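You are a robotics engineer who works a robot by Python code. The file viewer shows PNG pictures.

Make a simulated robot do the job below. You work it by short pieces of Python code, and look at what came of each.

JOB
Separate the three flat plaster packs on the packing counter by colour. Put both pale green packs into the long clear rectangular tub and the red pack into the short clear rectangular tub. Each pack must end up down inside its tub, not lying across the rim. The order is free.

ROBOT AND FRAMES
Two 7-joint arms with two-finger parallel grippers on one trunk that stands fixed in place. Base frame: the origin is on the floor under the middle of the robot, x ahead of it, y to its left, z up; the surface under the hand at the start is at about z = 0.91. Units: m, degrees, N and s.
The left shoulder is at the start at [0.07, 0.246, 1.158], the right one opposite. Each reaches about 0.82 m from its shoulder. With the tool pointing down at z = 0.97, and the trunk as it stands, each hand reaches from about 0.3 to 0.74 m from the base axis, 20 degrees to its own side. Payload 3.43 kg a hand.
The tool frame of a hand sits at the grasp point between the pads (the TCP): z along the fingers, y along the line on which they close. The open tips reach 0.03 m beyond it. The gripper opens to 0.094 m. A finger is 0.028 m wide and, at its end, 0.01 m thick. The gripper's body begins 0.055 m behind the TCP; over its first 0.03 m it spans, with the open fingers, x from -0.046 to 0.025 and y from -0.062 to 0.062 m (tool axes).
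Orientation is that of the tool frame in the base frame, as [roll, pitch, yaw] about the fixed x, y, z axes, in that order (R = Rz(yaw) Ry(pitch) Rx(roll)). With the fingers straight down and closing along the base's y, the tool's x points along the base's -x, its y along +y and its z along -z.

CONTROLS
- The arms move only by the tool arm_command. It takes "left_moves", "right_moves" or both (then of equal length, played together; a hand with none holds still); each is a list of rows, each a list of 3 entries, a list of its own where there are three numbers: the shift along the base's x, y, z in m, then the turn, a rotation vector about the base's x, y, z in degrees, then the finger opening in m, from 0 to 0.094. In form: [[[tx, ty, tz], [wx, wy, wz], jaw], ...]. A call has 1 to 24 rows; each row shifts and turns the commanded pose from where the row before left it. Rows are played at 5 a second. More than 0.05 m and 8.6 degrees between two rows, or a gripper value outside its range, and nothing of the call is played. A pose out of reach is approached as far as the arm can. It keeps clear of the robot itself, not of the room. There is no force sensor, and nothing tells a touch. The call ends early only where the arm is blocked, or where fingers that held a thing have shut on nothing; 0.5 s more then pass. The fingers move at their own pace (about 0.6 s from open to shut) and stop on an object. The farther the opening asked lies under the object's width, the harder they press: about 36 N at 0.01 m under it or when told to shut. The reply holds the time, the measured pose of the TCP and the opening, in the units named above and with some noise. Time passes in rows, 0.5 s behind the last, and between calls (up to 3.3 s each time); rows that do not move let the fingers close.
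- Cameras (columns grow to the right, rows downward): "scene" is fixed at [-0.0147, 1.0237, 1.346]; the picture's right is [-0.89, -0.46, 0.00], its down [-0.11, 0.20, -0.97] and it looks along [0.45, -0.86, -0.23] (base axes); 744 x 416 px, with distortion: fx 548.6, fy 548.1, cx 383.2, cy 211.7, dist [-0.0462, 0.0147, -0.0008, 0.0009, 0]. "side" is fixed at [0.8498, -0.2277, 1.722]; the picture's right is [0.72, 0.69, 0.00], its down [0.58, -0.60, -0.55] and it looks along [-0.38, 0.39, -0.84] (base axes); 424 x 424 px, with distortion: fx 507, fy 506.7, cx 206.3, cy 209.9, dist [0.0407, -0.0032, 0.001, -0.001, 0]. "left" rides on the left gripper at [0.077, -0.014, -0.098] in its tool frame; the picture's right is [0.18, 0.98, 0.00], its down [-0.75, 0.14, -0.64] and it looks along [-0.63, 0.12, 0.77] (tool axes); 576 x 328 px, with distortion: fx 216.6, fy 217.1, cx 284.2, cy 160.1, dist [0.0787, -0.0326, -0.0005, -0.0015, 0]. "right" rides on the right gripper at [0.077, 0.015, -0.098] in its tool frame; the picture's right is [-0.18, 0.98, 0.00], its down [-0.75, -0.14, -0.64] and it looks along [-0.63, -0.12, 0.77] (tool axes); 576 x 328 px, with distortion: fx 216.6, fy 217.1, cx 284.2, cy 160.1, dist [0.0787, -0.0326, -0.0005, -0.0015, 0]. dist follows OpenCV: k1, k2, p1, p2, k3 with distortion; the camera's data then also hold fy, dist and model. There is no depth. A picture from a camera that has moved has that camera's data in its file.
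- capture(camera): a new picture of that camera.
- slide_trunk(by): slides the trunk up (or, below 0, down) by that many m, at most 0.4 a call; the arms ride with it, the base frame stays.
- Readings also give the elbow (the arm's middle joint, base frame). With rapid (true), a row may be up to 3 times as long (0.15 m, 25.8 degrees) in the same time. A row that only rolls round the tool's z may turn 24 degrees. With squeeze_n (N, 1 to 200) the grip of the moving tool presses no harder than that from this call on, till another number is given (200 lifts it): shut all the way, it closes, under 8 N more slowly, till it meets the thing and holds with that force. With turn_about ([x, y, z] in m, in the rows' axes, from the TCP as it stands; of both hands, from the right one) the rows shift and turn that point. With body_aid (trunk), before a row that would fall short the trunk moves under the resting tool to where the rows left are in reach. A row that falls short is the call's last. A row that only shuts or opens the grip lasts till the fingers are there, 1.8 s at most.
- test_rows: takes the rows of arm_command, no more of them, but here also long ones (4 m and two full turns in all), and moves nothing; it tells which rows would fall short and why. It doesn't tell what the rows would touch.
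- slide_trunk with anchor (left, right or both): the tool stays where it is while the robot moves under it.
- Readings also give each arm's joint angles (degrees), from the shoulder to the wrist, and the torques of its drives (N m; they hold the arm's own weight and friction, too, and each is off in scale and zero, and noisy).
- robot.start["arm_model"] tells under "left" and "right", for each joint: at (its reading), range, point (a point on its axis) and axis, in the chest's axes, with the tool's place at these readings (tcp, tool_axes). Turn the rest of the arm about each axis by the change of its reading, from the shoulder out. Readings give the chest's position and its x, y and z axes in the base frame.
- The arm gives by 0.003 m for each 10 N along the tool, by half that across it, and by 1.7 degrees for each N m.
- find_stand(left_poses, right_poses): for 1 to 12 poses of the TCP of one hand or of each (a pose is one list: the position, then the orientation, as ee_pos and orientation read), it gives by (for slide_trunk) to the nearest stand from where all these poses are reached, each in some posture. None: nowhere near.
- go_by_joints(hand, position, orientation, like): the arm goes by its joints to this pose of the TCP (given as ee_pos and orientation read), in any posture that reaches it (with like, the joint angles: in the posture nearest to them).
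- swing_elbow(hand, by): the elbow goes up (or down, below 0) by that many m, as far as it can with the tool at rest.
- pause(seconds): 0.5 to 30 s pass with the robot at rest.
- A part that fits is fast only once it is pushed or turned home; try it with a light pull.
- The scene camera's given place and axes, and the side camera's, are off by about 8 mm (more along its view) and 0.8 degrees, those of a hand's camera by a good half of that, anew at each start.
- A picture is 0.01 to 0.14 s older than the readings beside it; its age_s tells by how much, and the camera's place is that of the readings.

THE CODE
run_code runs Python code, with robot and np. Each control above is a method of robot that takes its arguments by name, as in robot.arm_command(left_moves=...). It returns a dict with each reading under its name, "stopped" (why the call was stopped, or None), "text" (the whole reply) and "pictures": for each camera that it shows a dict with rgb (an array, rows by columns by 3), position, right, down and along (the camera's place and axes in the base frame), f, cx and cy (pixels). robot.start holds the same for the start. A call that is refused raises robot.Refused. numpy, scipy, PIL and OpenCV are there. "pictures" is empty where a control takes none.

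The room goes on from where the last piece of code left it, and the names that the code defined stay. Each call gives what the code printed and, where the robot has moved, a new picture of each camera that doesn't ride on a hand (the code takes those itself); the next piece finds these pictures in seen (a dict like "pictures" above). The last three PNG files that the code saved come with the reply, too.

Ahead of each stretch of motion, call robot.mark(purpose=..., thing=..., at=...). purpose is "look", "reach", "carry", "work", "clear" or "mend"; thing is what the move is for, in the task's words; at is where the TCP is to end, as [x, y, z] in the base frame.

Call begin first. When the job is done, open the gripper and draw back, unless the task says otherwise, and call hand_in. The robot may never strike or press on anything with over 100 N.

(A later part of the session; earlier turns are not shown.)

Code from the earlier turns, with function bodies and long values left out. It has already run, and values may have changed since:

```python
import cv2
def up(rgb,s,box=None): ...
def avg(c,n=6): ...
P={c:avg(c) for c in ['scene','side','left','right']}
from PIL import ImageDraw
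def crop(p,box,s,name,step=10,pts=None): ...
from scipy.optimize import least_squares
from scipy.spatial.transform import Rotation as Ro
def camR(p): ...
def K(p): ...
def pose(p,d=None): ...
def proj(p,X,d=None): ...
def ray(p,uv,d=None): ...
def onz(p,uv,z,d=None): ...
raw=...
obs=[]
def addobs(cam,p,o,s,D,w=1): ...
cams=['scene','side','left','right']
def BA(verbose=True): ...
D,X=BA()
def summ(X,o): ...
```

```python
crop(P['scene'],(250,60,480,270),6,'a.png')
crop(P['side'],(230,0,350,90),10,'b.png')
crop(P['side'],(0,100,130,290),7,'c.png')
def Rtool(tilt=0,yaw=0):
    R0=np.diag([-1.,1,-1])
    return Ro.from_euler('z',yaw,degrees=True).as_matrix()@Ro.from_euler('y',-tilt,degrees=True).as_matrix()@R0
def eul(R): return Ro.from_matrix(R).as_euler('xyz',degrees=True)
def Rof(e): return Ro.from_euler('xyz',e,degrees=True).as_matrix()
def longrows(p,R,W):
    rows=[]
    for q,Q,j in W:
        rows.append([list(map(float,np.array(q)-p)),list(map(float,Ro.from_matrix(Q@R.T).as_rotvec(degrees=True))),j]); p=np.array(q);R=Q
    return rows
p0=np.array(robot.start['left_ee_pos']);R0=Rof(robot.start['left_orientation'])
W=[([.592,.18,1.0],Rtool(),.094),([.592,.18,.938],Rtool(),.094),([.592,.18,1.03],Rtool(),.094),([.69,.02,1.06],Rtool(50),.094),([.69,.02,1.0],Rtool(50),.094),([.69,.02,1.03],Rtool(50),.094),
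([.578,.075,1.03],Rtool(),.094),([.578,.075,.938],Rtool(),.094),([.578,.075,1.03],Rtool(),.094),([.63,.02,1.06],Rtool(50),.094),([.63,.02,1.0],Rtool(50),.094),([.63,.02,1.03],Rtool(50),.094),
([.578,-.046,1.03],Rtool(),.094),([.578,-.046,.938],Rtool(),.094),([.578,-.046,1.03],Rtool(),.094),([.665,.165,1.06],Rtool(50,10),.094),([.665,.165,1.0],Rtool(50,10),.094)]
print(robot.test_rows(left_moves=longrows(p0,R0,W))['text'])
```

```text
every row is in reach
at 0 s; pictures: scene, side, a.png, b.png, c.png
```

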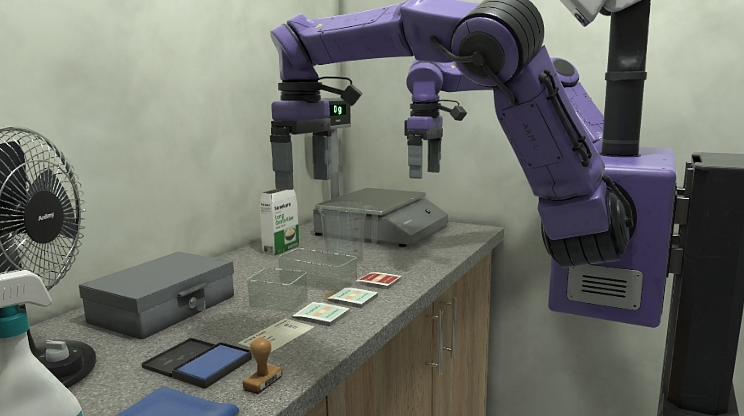

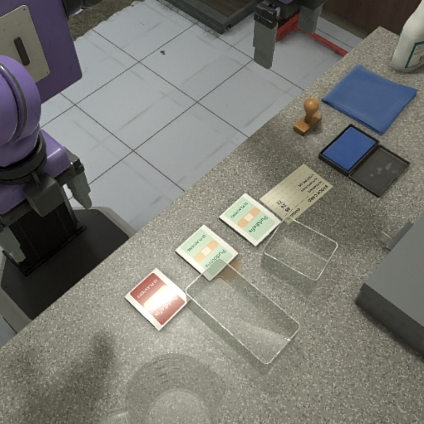

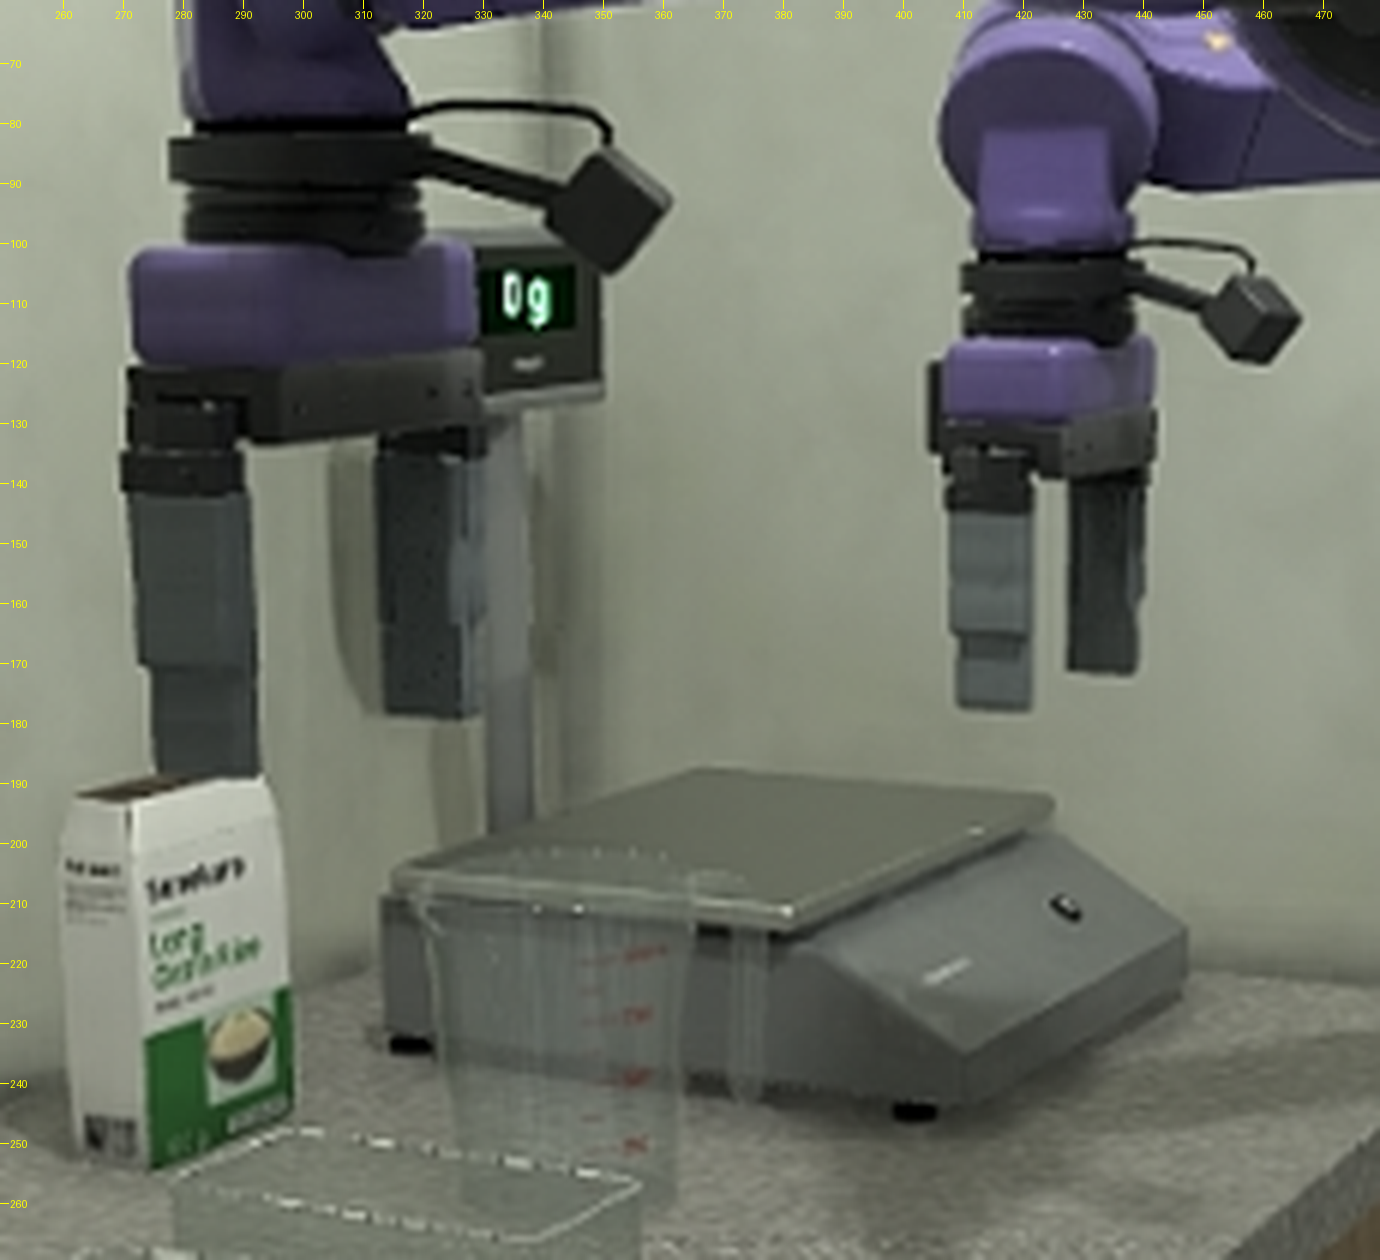

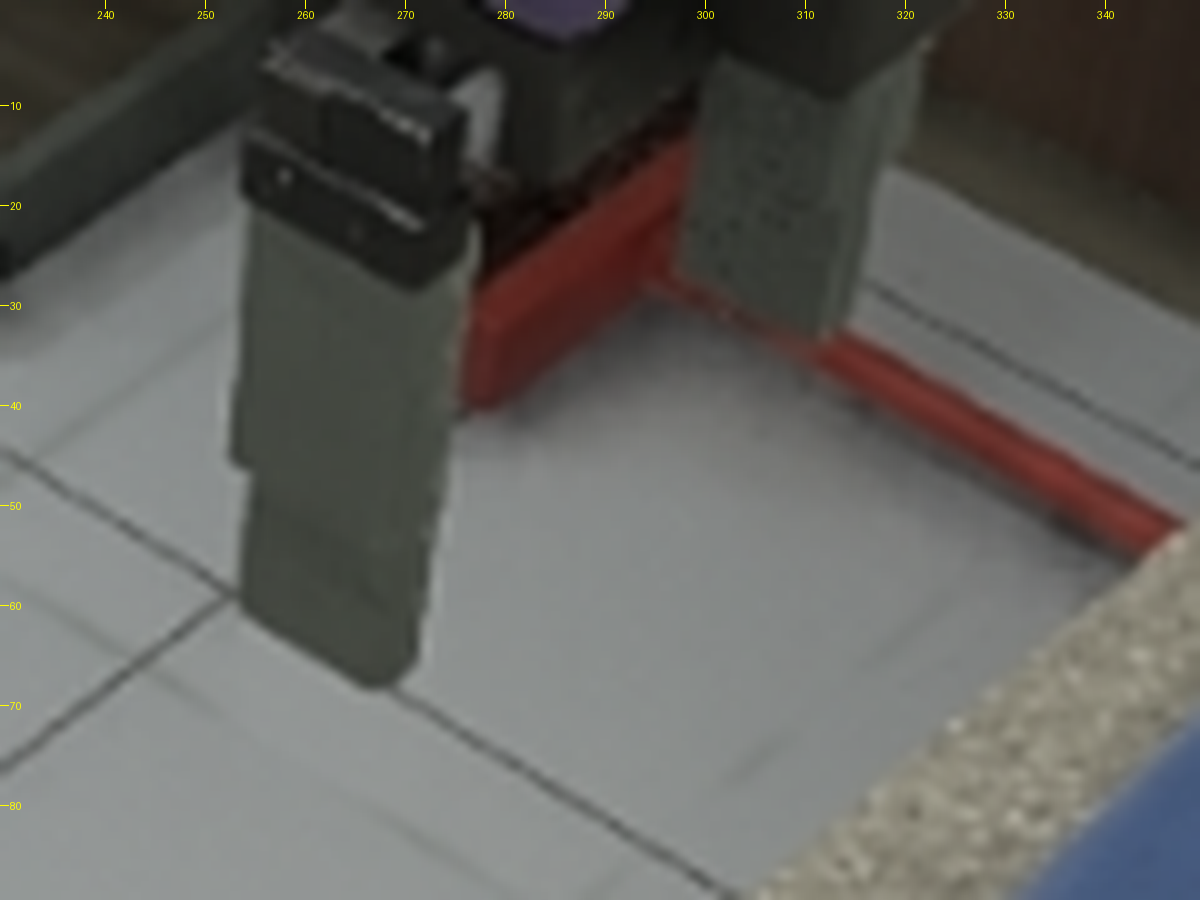

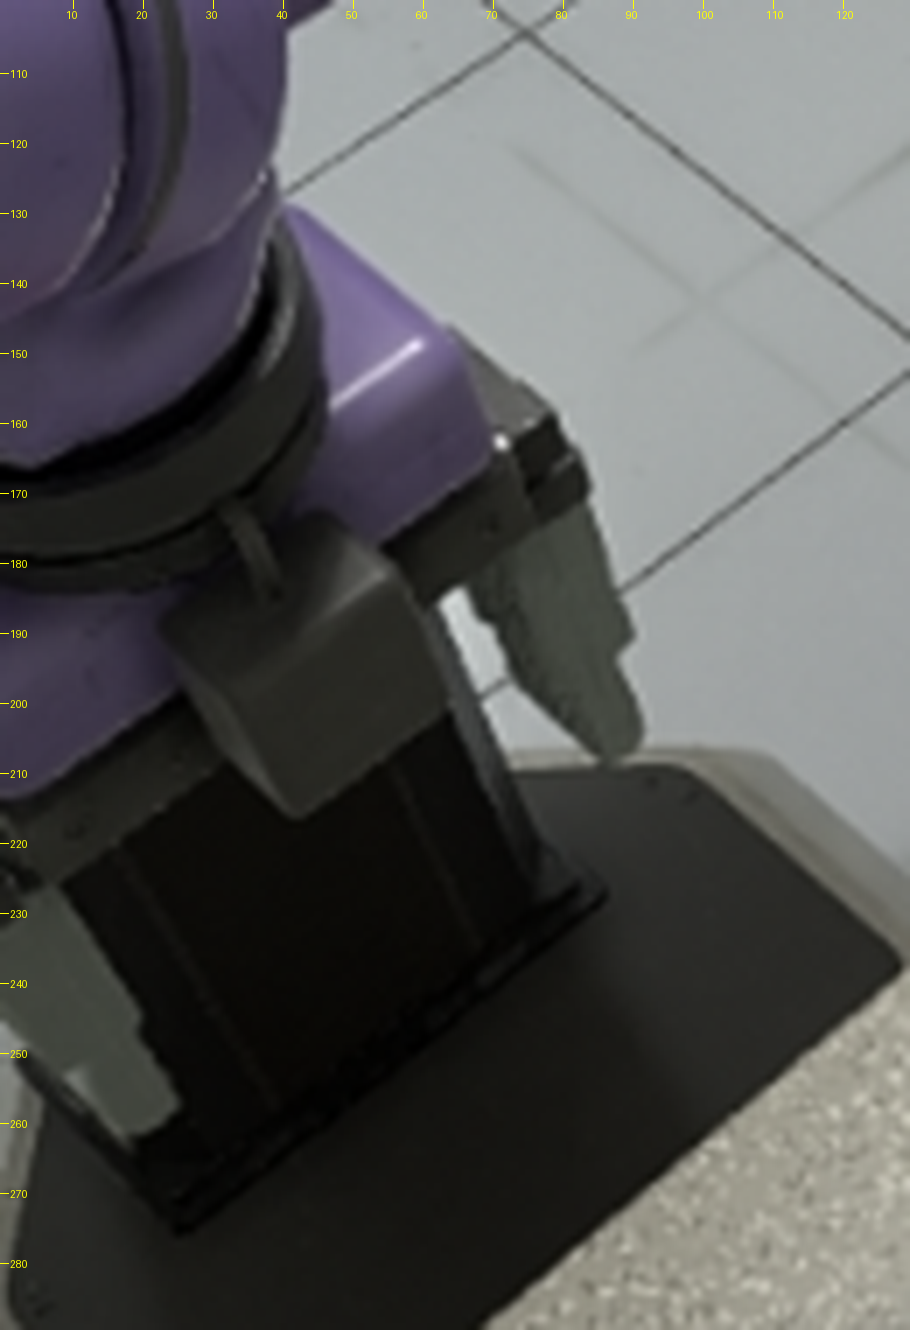

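```python
from scipy.interpolate import BSpline
CUR={'p':p0.copy(),'R':R0.copy()}
def path(W,jaw,v=.035,w=7.,ease=True,n=None):
    # W: control points (pos,R); smooth B-spline from the current commanded pose
    pts=[np.r_[CUR['p'],0,0,0]]+[np.r_[q,Ro.from_matrix(Q@CUR['R'].T).as_rotvec()] for q,Q in W]
    pts=np.array(pts); k=min(2,len(pts)-1); m=len(pts)
    t=np.r_[[0]*k,np.linspace(0,1,m-k+1),[1]*k]
    S=BSpline(t,pts,k)(np.linspace(0,1,600))
    dd=np.maximum(np.linalg.norm(np.diff(S[:,:3],axis=0),axis=1)/v,np.degrees(np.linalg.norm(np.diff(S[:,3:],axis=0),axis=1))/w)
    s=np.r_[0,np.cumsum(dd)]
    if n is None:
        n=2
        while True:
            wt=np.minimum(1,np.minimum(np.arange(1,n+1)/2.5,np.arange(n,0,-1)/3.))
            if wt.sum()>=s[-1]: break
            n+=1
    wt=np.minimum(1,np.minimum(np.arange(1,n+1)/2.5,np.arange(n,0,-1)/3.))
    ss=np.cumsum(wt)/wt.sum()*s[-1]
    T=np.array([np.interp(ss,s,S[:,i]) for i in range(6)]).T
    return [(a[:3],Ro.from_rotvec(a[3:]).as_matrix()@CUR['R'],float(jaw(i,n) if callable(jaw) else jaw)) for i,a in enumerate(T)]
def play(T,**kw):
    rows=longrows(CUR['p'],CUR['R'],T)
    r=robot.arm_command(left_moves=rows,**kw)
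    if r['stopped'] is None: CUR['p']=np.array(T[-1][0]); CUR['R']=T[-1][1]
    else: CUR['p']=np.array(r['left_ee_pos']); CUR['R']=Rof(r['left_orientation'])
    print(len(rows),'rows; stopped',r['stopped'],'t',r['t'],'pos',r['left_ee_pos'],r['left_orientation'],'open',r['left_opening'],'cmd',CUR['p'].round(4)); print('  q',r['left_joint angles'],'tq',r['left_joint torques'],'chest',r['chest position'],'elbow',r['left_elbow'])
    return r
def fingers(p,R,op):
    L=[]
    for s in (-1,1):
        for x in (-.014,.014):
            for y in (op/2,op/2+.01): L.append(p+R@np.array([x,s*y,.03]))
    return np.array(L)
tgt=[.578,.181,.995]
robot.mark(purpose='reach',thing='pale green plaster pack',at=[.592,.180,.938])
r=play(path([([.57,.19,1.12],Rtool()),(tgt,Rtool())],.094,v=.04))
print(r['text'])
P1={c:avg(c) for c in ['scene','side','left','right']}
F=fingers(np.array(r['left_ee_pos']),Rof(r['left_orientation']),.094)
allp=np.r_[np.array(list(X.values())),F]
crop(P1['left'],(0,0,576,230),3,'a.png',20,proj(P1['left'],allp,D['left']))
crop(P1['scene'],(230,230,420,340),8,'b.png',10,proj(P1['scene'],allp,D['scene']))
crop(P1['side'],(170,120,350,300),7,'c.png',10,proj(P1['side'],allp,D['side']))
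```

```text
9 rows; stopped None t 2.4 pos [0.5787, 0.1808, 0.9971] [180.0, 0.1, -180.0] open 0.0939 cmd [0.578 0.181 0.995]
  q [133.9, 9.6, 21.3, 81.2, -6.5, -69.1, 41.6] tq [15.84, 0.84, 4.44, -5.24, -0.14, -0.01, -0.03] chest [-0.0001, 0.0011, 1.1589] elbow [0.2934, 0.2862, 1.3364]
t: 2.4
left_ee_pos: [0.5787, 0.1808, 0.9971]
left_orientation: [180.0, 0.1, -180.0]
left_opening: 0.0939
left_joint angles: [133.9, 9.6, 21.3, 81.2, -6.5, -69.1, 41.6]
left_joint torques: [15.84, 0.84, 4.44, -5.24, -0.14, -0.01, -0.03]
left_elbow: [0.2934, 0.2862, 1.3364]
right_ee_pos: [0.4732, -0.1269, 1.186]
right_orientation: [179.9, 0.1, 180.0]
right_opening: 0.0939
right_joint angles: [145.3, 28.8, 55.7, 93.2, 102.1, 106.7, -165.3]
right_joint torques: [13.46, -0.78, 6.07, -5.4, -0.03, -0.03, 0.14]
right_elbow: [0.234, -0.3664, 1.3693]
left joints allow a turn about the tool's z of: [250.0, -150.0]
trunk travel left (down, up): [-0.738, 0.102]
chest position: [-0.0001, 0.0011, 1.1589]
chest axes: [[1.0, 0.0, -0.0003], [0.0, 1.0, 0.0], [0.0003, 0.0, 1.0]]
at 2 s; pictures: scene, side, a.png, b.png, c.png
```

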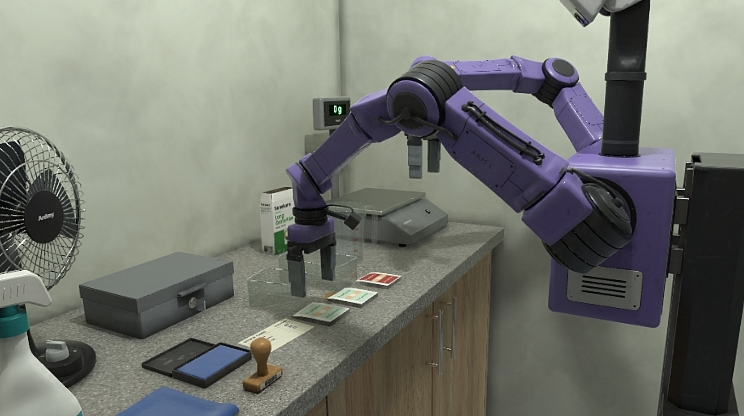

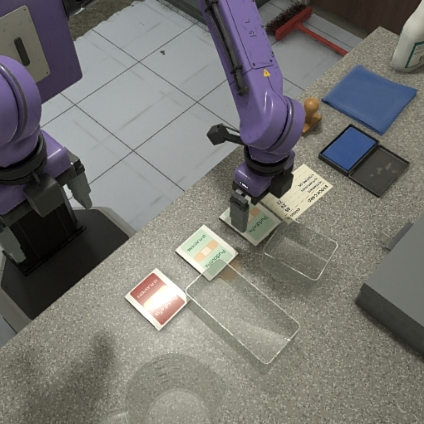

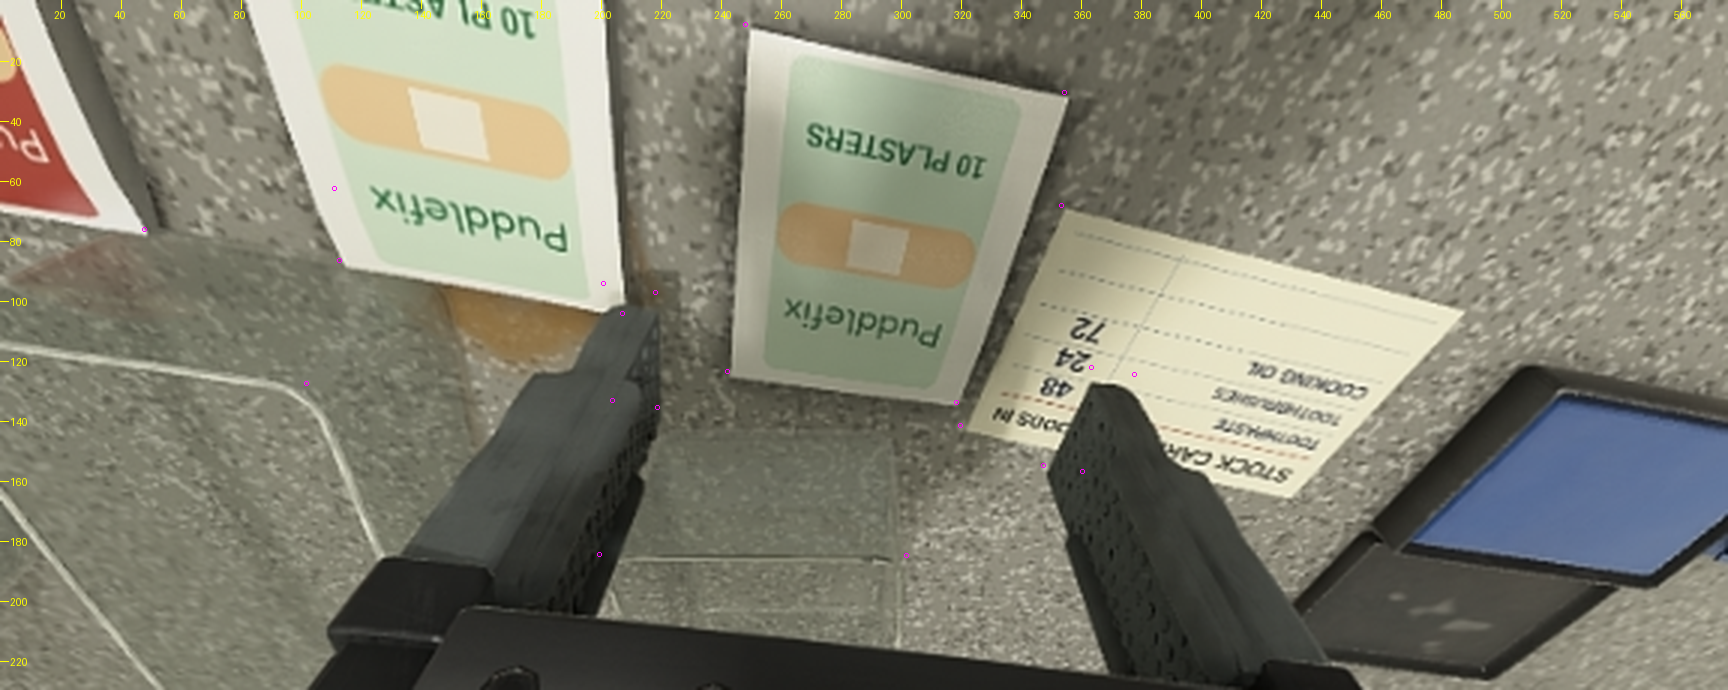

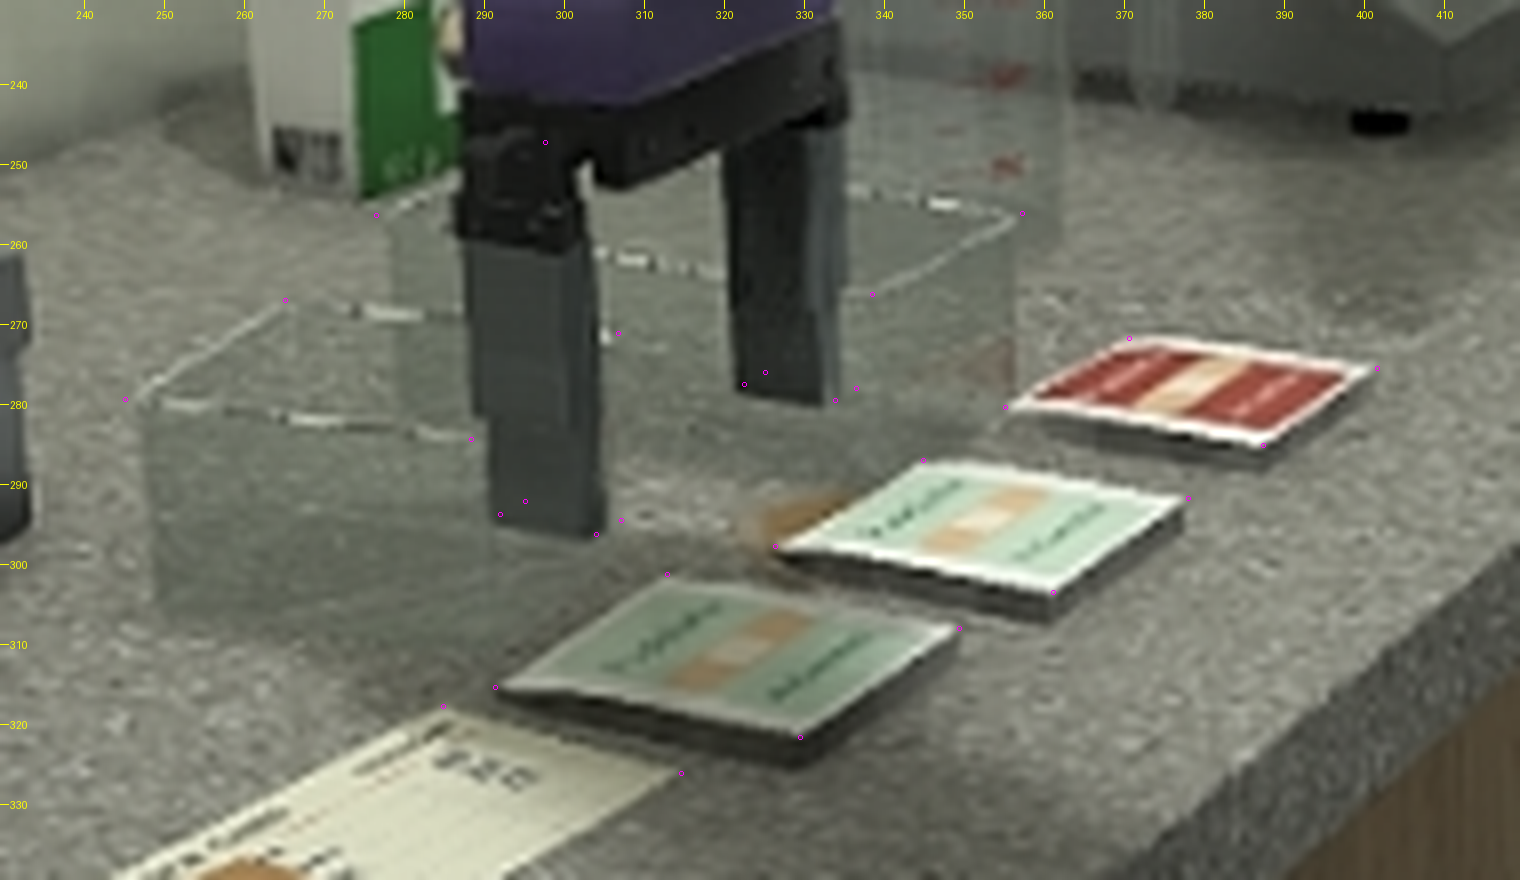

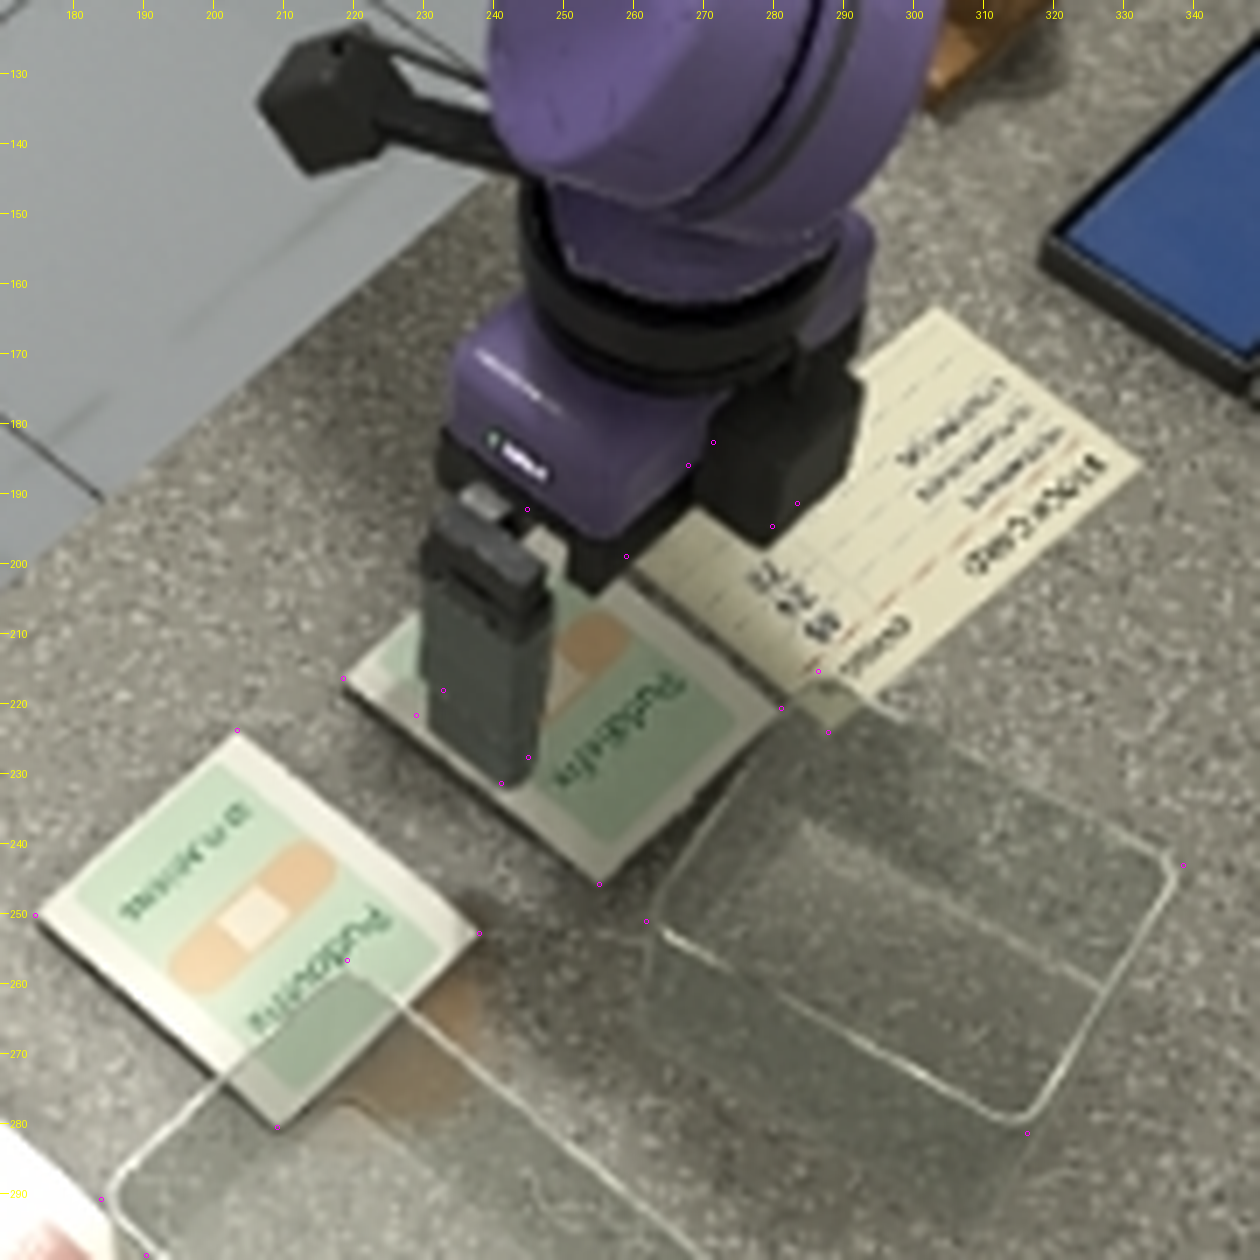

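```python
rr=robot.capture(camera='left'); print(rr['text']); print(P1['left']['position'],P['left']['position'])
addobs('left',P1['left'],(0,0),3,dict(Bnr=(751,29),Bnl=(1068,98),Bfr=(731,375),Bfl=(961,405),Cnr=(1066,208),Cfr=(966,430),Cnl=(1465,313),Cfl=(1292,498),Afr=(343,265),Rfl=(149,234),Lnl=(308,388),Snl=(903,560)))
addobs('side',P1['side'],(170,120),7,dict(Cnl=(937,306),Cfl=(1143,463)))
addobs('left',P['left'],(0,0),2.5,dict(Cnl=(775,186),Cfl=(749,277)))
D,X=BA()
for o in 'RABLS': summ(X,o)
allp=np.r_[np.array(list(X.values())),fingers(np.array([.5785,.181,.9955]),Rtool(),.094)]
crop(P1['left'],(180,80,400,200),7,'a.png',10,proj(P1['left'],allp,D['left']))
crop(P1['scene'],(280,260,410,335),12,'b.png',10,proj(P1['scene'],allp,D['scene']))
```

```text
taken
[0.501  0.1651 1.0952] [0.4245 0.2872 1.3297]
scene [ 4.6 -1.  -3.6] [-0.37  0.16 -0.64]
side [-1.   3.4  4.4] [ 0.63 -0.08 -0.06]
left [-1.8 -0.7  0.9] [ 0.21  0.01 -0.06]
right [ 2.3  2.3 -1.1] [-0.16 -0.48 -0.1 ]
Afl [0.6   0.114 0.915]
Afr [0.5996 0.0399 0.9142]
Anl [0.515  0.1136 0.9173]
Anr [0.5156 0.0391 0.9168]
Bfl [0.6124 0.2201 0.9132]
Bfr [0.613  0.1452 0.9158]
Bnl [0.5236 0.2187 0.9176]
Bnr [0.5242 0.1448 0.9172]
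Cfl [0.6331 0.3547 0.908 ]
Cfr [0.6248 0.2261 0.9082]
Cnl [0.5574 0.3582 0.9091]
Cnr [0.5492 0.2315 0.9079]
Lfl [0.7685 0.0651 0.97  ]
Lfr [ 0.7698 -0.0185  0.9697]
Lnl [0.5993 0.0633 0.9704]
Lnr [ 0.6005 -0.019   0.9699]
Rfl [ 0.6002 -0.0061  0.9147]
Rfr [ 0.6003 -0.0805  0.9129]
Rnl [ 0.5165 -0.0066  0.9168]
Rnr [ 0.5169 -0.0807  0.9162]
Sfl [0.7262 0.2203 0.9703]
Sfr [0.7416 0.1386 0.9702]
Snl [0.6289 0.2019 0.9704]
Snr [0.6434 0.1204 0.97  ]
rms 0.4757672493662729
R c [ 0.5585 -0.0435  0.9151] len 0.0836 wid 0.0743 yaw 0.2 0.2
A c [0.5576 0.0767 0.9158] len 0.0845 wid 0.0743 yaw 0.4 0.1
B c [0.5683 0.1822 0.9159] len 0.0889 wid 0.0744 yaw 0.6 0.5
L c [0.6845 0.0227 0.97  ] len 0.1692 wid 0.0829 yaw 0.4 0.8
S c [0.685  0.1703 0.9702] len 0.0994 wid 0.083 yaw 10.6 10.4
at 2 s; pictures: a.png, b.png
```

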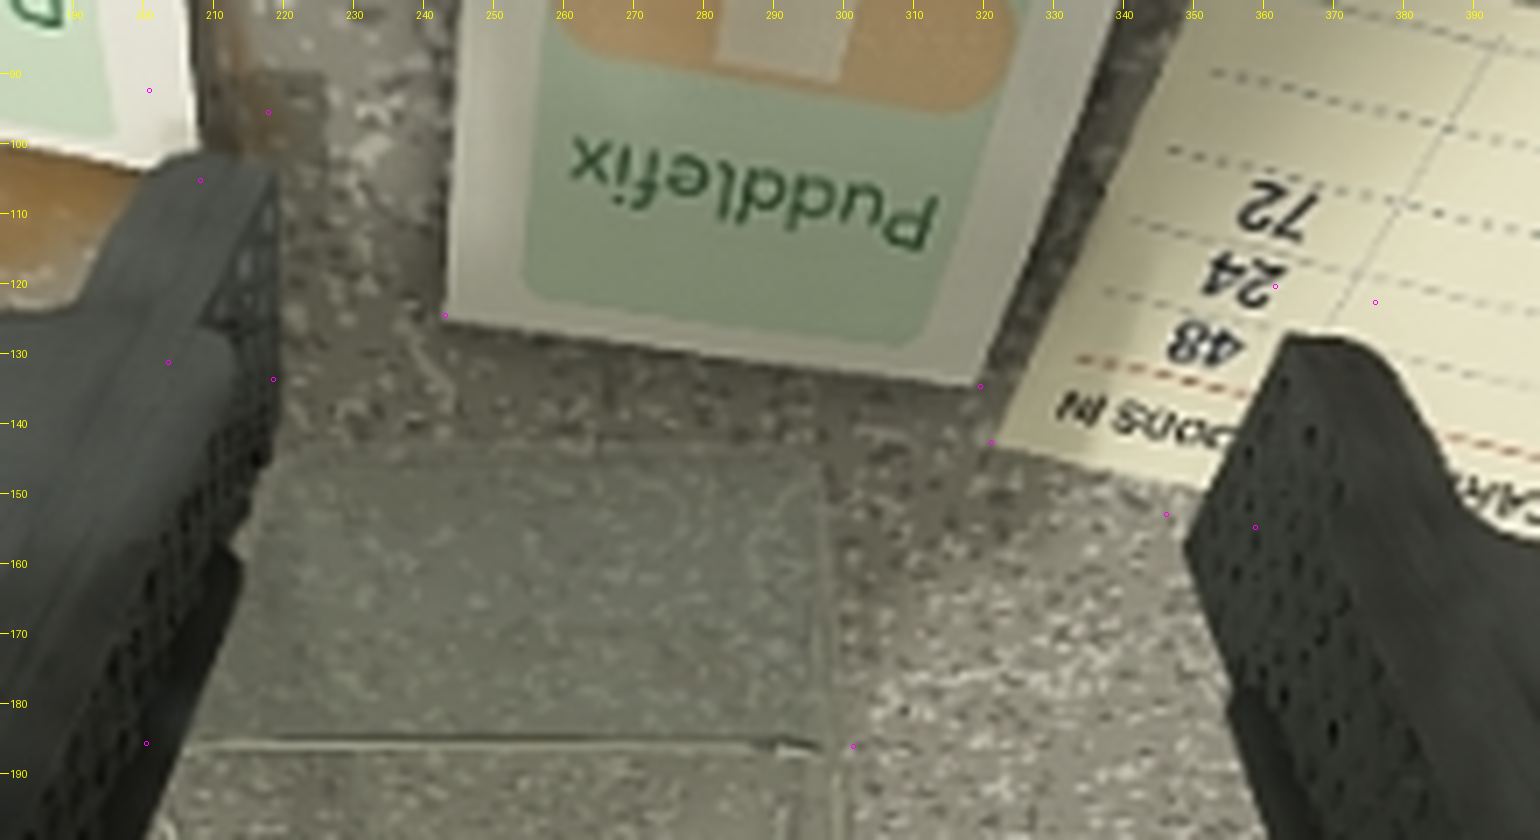

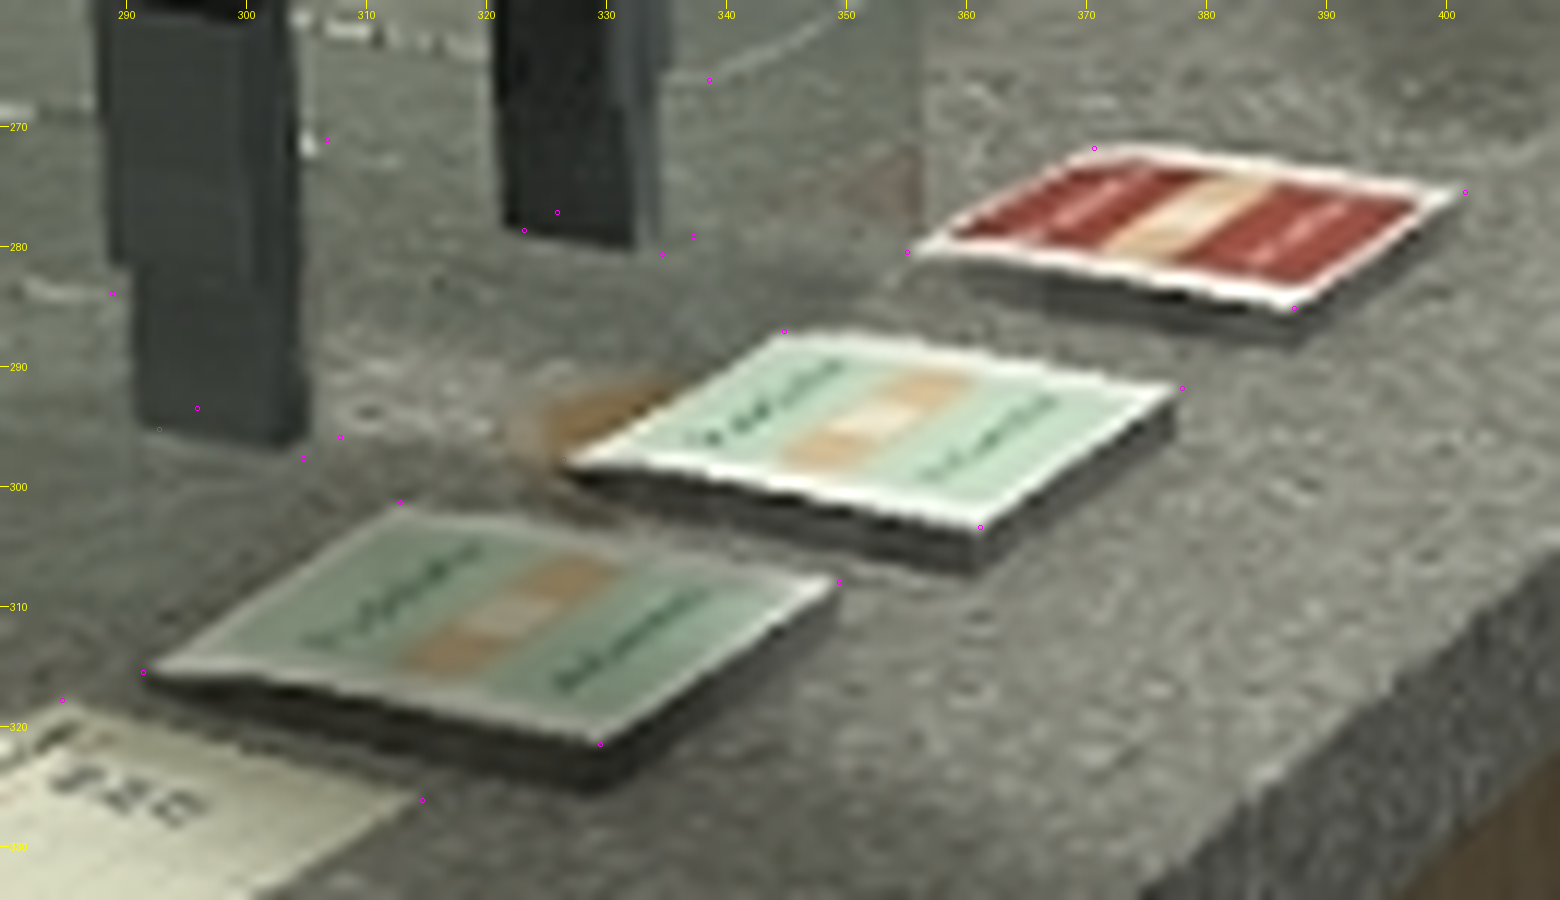

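```python
fobs=[]  # cam,pic,hand pic (for the tool pose),tool corner signs, uv, opening
def toolpose(ph,hand='left'):
    ref=P[hand]; Rr=Rof(robot.start[hand+'_orientation'])
    R=camR(ph).T@camR(ref)@Rr
    off={'left':np.array([.0778,-.0158,-.0985]),'right':np.array([.076,.0139,-.0986])}[hand]
    return np.array(ph['position'])-R@off,R
def addf(cam,p,tp,o,s,L,op=.094):
    for (sx,sy,outer,v) in L: fobs.append((cam,p,tp,sx,sy,outer,op,np.array([o[0]+v[0]/s-.5,o[1]+v[1]/s-.5])))
t1=toolpose(P1['left']); t0=toolpose(P['left']); tr=toolpose(P['right'],'right'); print(t0[0],t1[0],eul(t1[1]),tr[0])
addf('left',P1['left'],t1,(180,80),7,[(1,-1,0,(277,165)),(-1,-1,0,(281,400)),(1,1,0,(1286,331)),(-1,1,0,(1183,543))])
addf('scene',P1['scene'],t1,(280,260),12,[(-1,-1,0,(503,227)),(1,-1,0,(637,251)),(-1,1,1,(137,427)),(1,1,1,(283,451))])
addf('side',P1['side'],t1,(170,120),7,[(1,-1,1,(428,722)),(-1,-1,1,(510,791))])
addf('scene',P['scene'],t0,(250,60),6,[(-1,-1,0,(385,713)),(1,-1,0,(463,721))])
addf('scene',P['scene'],tr,(250,60),6,[(-1,-1,0,(1068,670)),(1,-1,0,(1130,676)),(-1,1,1,(957,708)),(1,1,1,(1025,714))])
addf('side',P['side'],t0,(230,0),10,[(1,-1,1,(240,605)),(-1,-1,1,(375,692)),(1,1,0,(675,272)),(-1,1,0,(815,345))])
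def BA2():
    names=sorted({o[2] for o in obs})
    def f(x):
        d={c:x[6*i:6*i+6] for i,c in enumerate(cams)}; hw,tz,th=x[24:27]; XX=x[27:].reshape(-1,3)
        r=[]
        for c,p,tp,sx,sy,ou,op,uv in fobs:
            q=tp[0]+tp[1]@np.array([sx*hw,sy*(op/2+ou*th),tz]); r+=list((proj(p,q,d[c])[0]-uv)/.6)
        for c,p,k,uv,w in obs: r+=list((proj(p,XX[names.index(k)],d[c])[0]-uv)/(0.8 if k[0] in 'LS' else 0.5)*w)
        for c in cams:
            s=1 if c in('scene','side') else .55
            r+=list(d[c][:3]/(.005*s))+list(d[c][3:]/(np.radians(.5)*s))
        r+=[(hw-.0135)/.001,(tz-.03)/.0007,(th-.008)/.002]
        return np.array(r)
    x0=np.r_[np.concatenate([D[c] for c in cams]),.0135,.03,.008,np.concatenate([X.get(k,[.6,.1,.92]) for k in names])]
    s=least_squares(f,x0,loss='soft_l1',x_scale=.01)
    DD={c:s.x[6*i:6*i+6] for i,c in enumerate(cams)}; XX=dict(zip(names,s.x[27:].reshape(-1,3)))
    for c in cams: print(c,np.round(DD[c][:3]*1000,1),np.round(np.degrees(DD[c][3:]),2))
    print('finger',s.x[24:27].round(4),'rms',np.sqrt(np.mean(s.fun**2)),s.fun[:2*len(fobs)].round(1))
    for k in names: print(k,XX[k].round(4),end='; ')
    print()
    return DD,XX
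D,X=BA2()
for o in 'RABLSC': summ(X,o)
```

```text
[0.5024718  0.303      1.23133594] [0.57882308 0.18121513 0.99676931] [ 1.79848026e+02  1.99205878e-02 -1.79960309e+02] [ 0.47307202 -0.12672789  1.18630869]
scene [ 10.2  -4.4 -12.7] [-0.29  0.22 -0.67]
side [-1.   2.   4.4] [ 0.67  0.09 -0.23]
left [-2.5 -3.1 -0.4] [ 0.22  0.08 -0.07]
right [ 1.2  0.7 -3.2] [-0.2  -0.34 -0.11]
finger [0.0133 0.0301 0.0095] rms 0.5694036889809558 [ 2.  -0.6  1.7  2.  -0.8 -0.1 -0.9 -0.2  0.6  0.3 -0.1  0.1  1.1 -0.4
 -0.4  0.1 -0.2  0.7 -0.5 -0.4  0.4 -0.2  0.1 -0.7  0.4 -0.3  0.3 -0.9
  0.7 -0.4 -0.1 -0.8 -0.1  0.   0.4 -0.2  0.2 -0.2 -0.4  0.5]
Afl [0.5972 0.1124 0.9151]; Afr [0.5969 0.0386 0.9142]; Anl [0.5122 0.1121 0.9175]; Anr [0.5127 0.0377 0.917 ]; Bfl [0.6098 0.2185 0.913 ]; Bfr [0.6103 0.1437 0.9158]; Bnl [0.521  0.2171 0.9176]; Bnr [0.5216 0.1435 0.9174]; Cfl [0.6307 0.3529 0.9077]; Cfr [0.6222 0.2245 0.908 ]; Cnl [0.555  0.3565 0.9087]; Cnr [0.5467 0.2299 0.9079]; Lfl [0.766  0.0634 0.9703]; Lfr [ 0.7672 -0.0201  0.9702]; Lnl [0.5965 0.0621 0.9704]; Lnr [ 0.5976 -0.0204  0.9703]; Rfl [ 0.5974 -0.0074  0.9147]; Rfr [ 0.5973 -0.082   0.9131]; Rnl [ 0.5134 -0.0081  0.9172]; Rnr [ 0.5137 -0.0822  0.9167]; Sfl [0.7241 0.2187 0.9703]; Sfr [0.7393 0.1369 0.9704]; Snl [0.6263 0.2003 0.9703]; Snr [0.6407 0.1188 0.9702]; 
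R c [ 0.5554 -0.0449  0.9154] len 0.0839 wid 0.0743 yaw 0.3 0.1
A c [0.5548 0.0752 0.916 ] len 0.0846 wid 0.0741 yaw 0.4 0.1
B c [0.5657 0.1807 0.9159] len 0.0889 wid 0.0742 yaw 0.5 0.4
L c [0.6818 0.0213 0.9703] len 0.1695 wid 0.083 yaw 0.3 0.8
S c [0.6826 0.1687 0.9703] len 0.0998 wid 0.083 yaw 10.5 10.3
C c [0.5886 0.2909 0.9081] len 0.0757 wid 0.1278 yaw -3.4 -3.8
at 2 s; pictures: none, as the robot has not moved
```

```python
CUR['p']=t1[0].copy()
robot.mark(purpose='reach',thing='pale green plaster pack',at=[.590,.181,.940])
r=play(path([([.590,.181,.97],Rtool(0,.4)),([.590,.181,.940],Rtool(0,.4))],.094,v=.018))
def look(boxes=((230,230,420,340),(150,160,350,380)),op=None,extra=None):
    global Q,tp
    Q={c:avg(c,4) for c in cams}
    tp=toolpose(Q['left']); print('tool',tp[0].round(4),eul(tp[1]).round(2))
    pts=np.array(list(X.values()))
    if extra is not None: pts=np.r_[pts,extra]
    vis=((pts-Q['left']['position'])@Q['left']['along'])/np.linalg.norm(pts-Q['left']['position'],axis=1)>.55
    crop(Q['left'],(0,0,576,260),3,'a.png',20,proj(Q['left'],pts[vis],D['left']) if vis.any() else None)
    crop(Q['scene'],boxes[0],8,'b.png',10,proj(Q['scene'],pts,D['scene']))
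    crop(Q['side'],boxes[1],6,'c.png',10,proj(Q['side'],pts,D['side']))
look()
```

```text
6 rows; stopped None t 4.0 pos [0.5894, 0.1796, 0.9402] [179.9, -0.1, -179.5] open 0.0939 cmd [0.59  0.181 0.94 ]
  q [126.2, 7.6, 20.0, 77.7, -8.6, -63.1, 39.6] tq [15.71, 0.98, 4.21, -4.74, -0.04, 0.03, 0.02] chest [-0.0004, 0.001, 1.159] elbow [0.3195, 0.2767, 1.3065]
tool [0.5889 0.1807 0.9395] [ 1.7981e+02  1.1000e-01 -1.7948e+02]
at 4 s; pictures: scene, side, a.png, b.png, c.png
```

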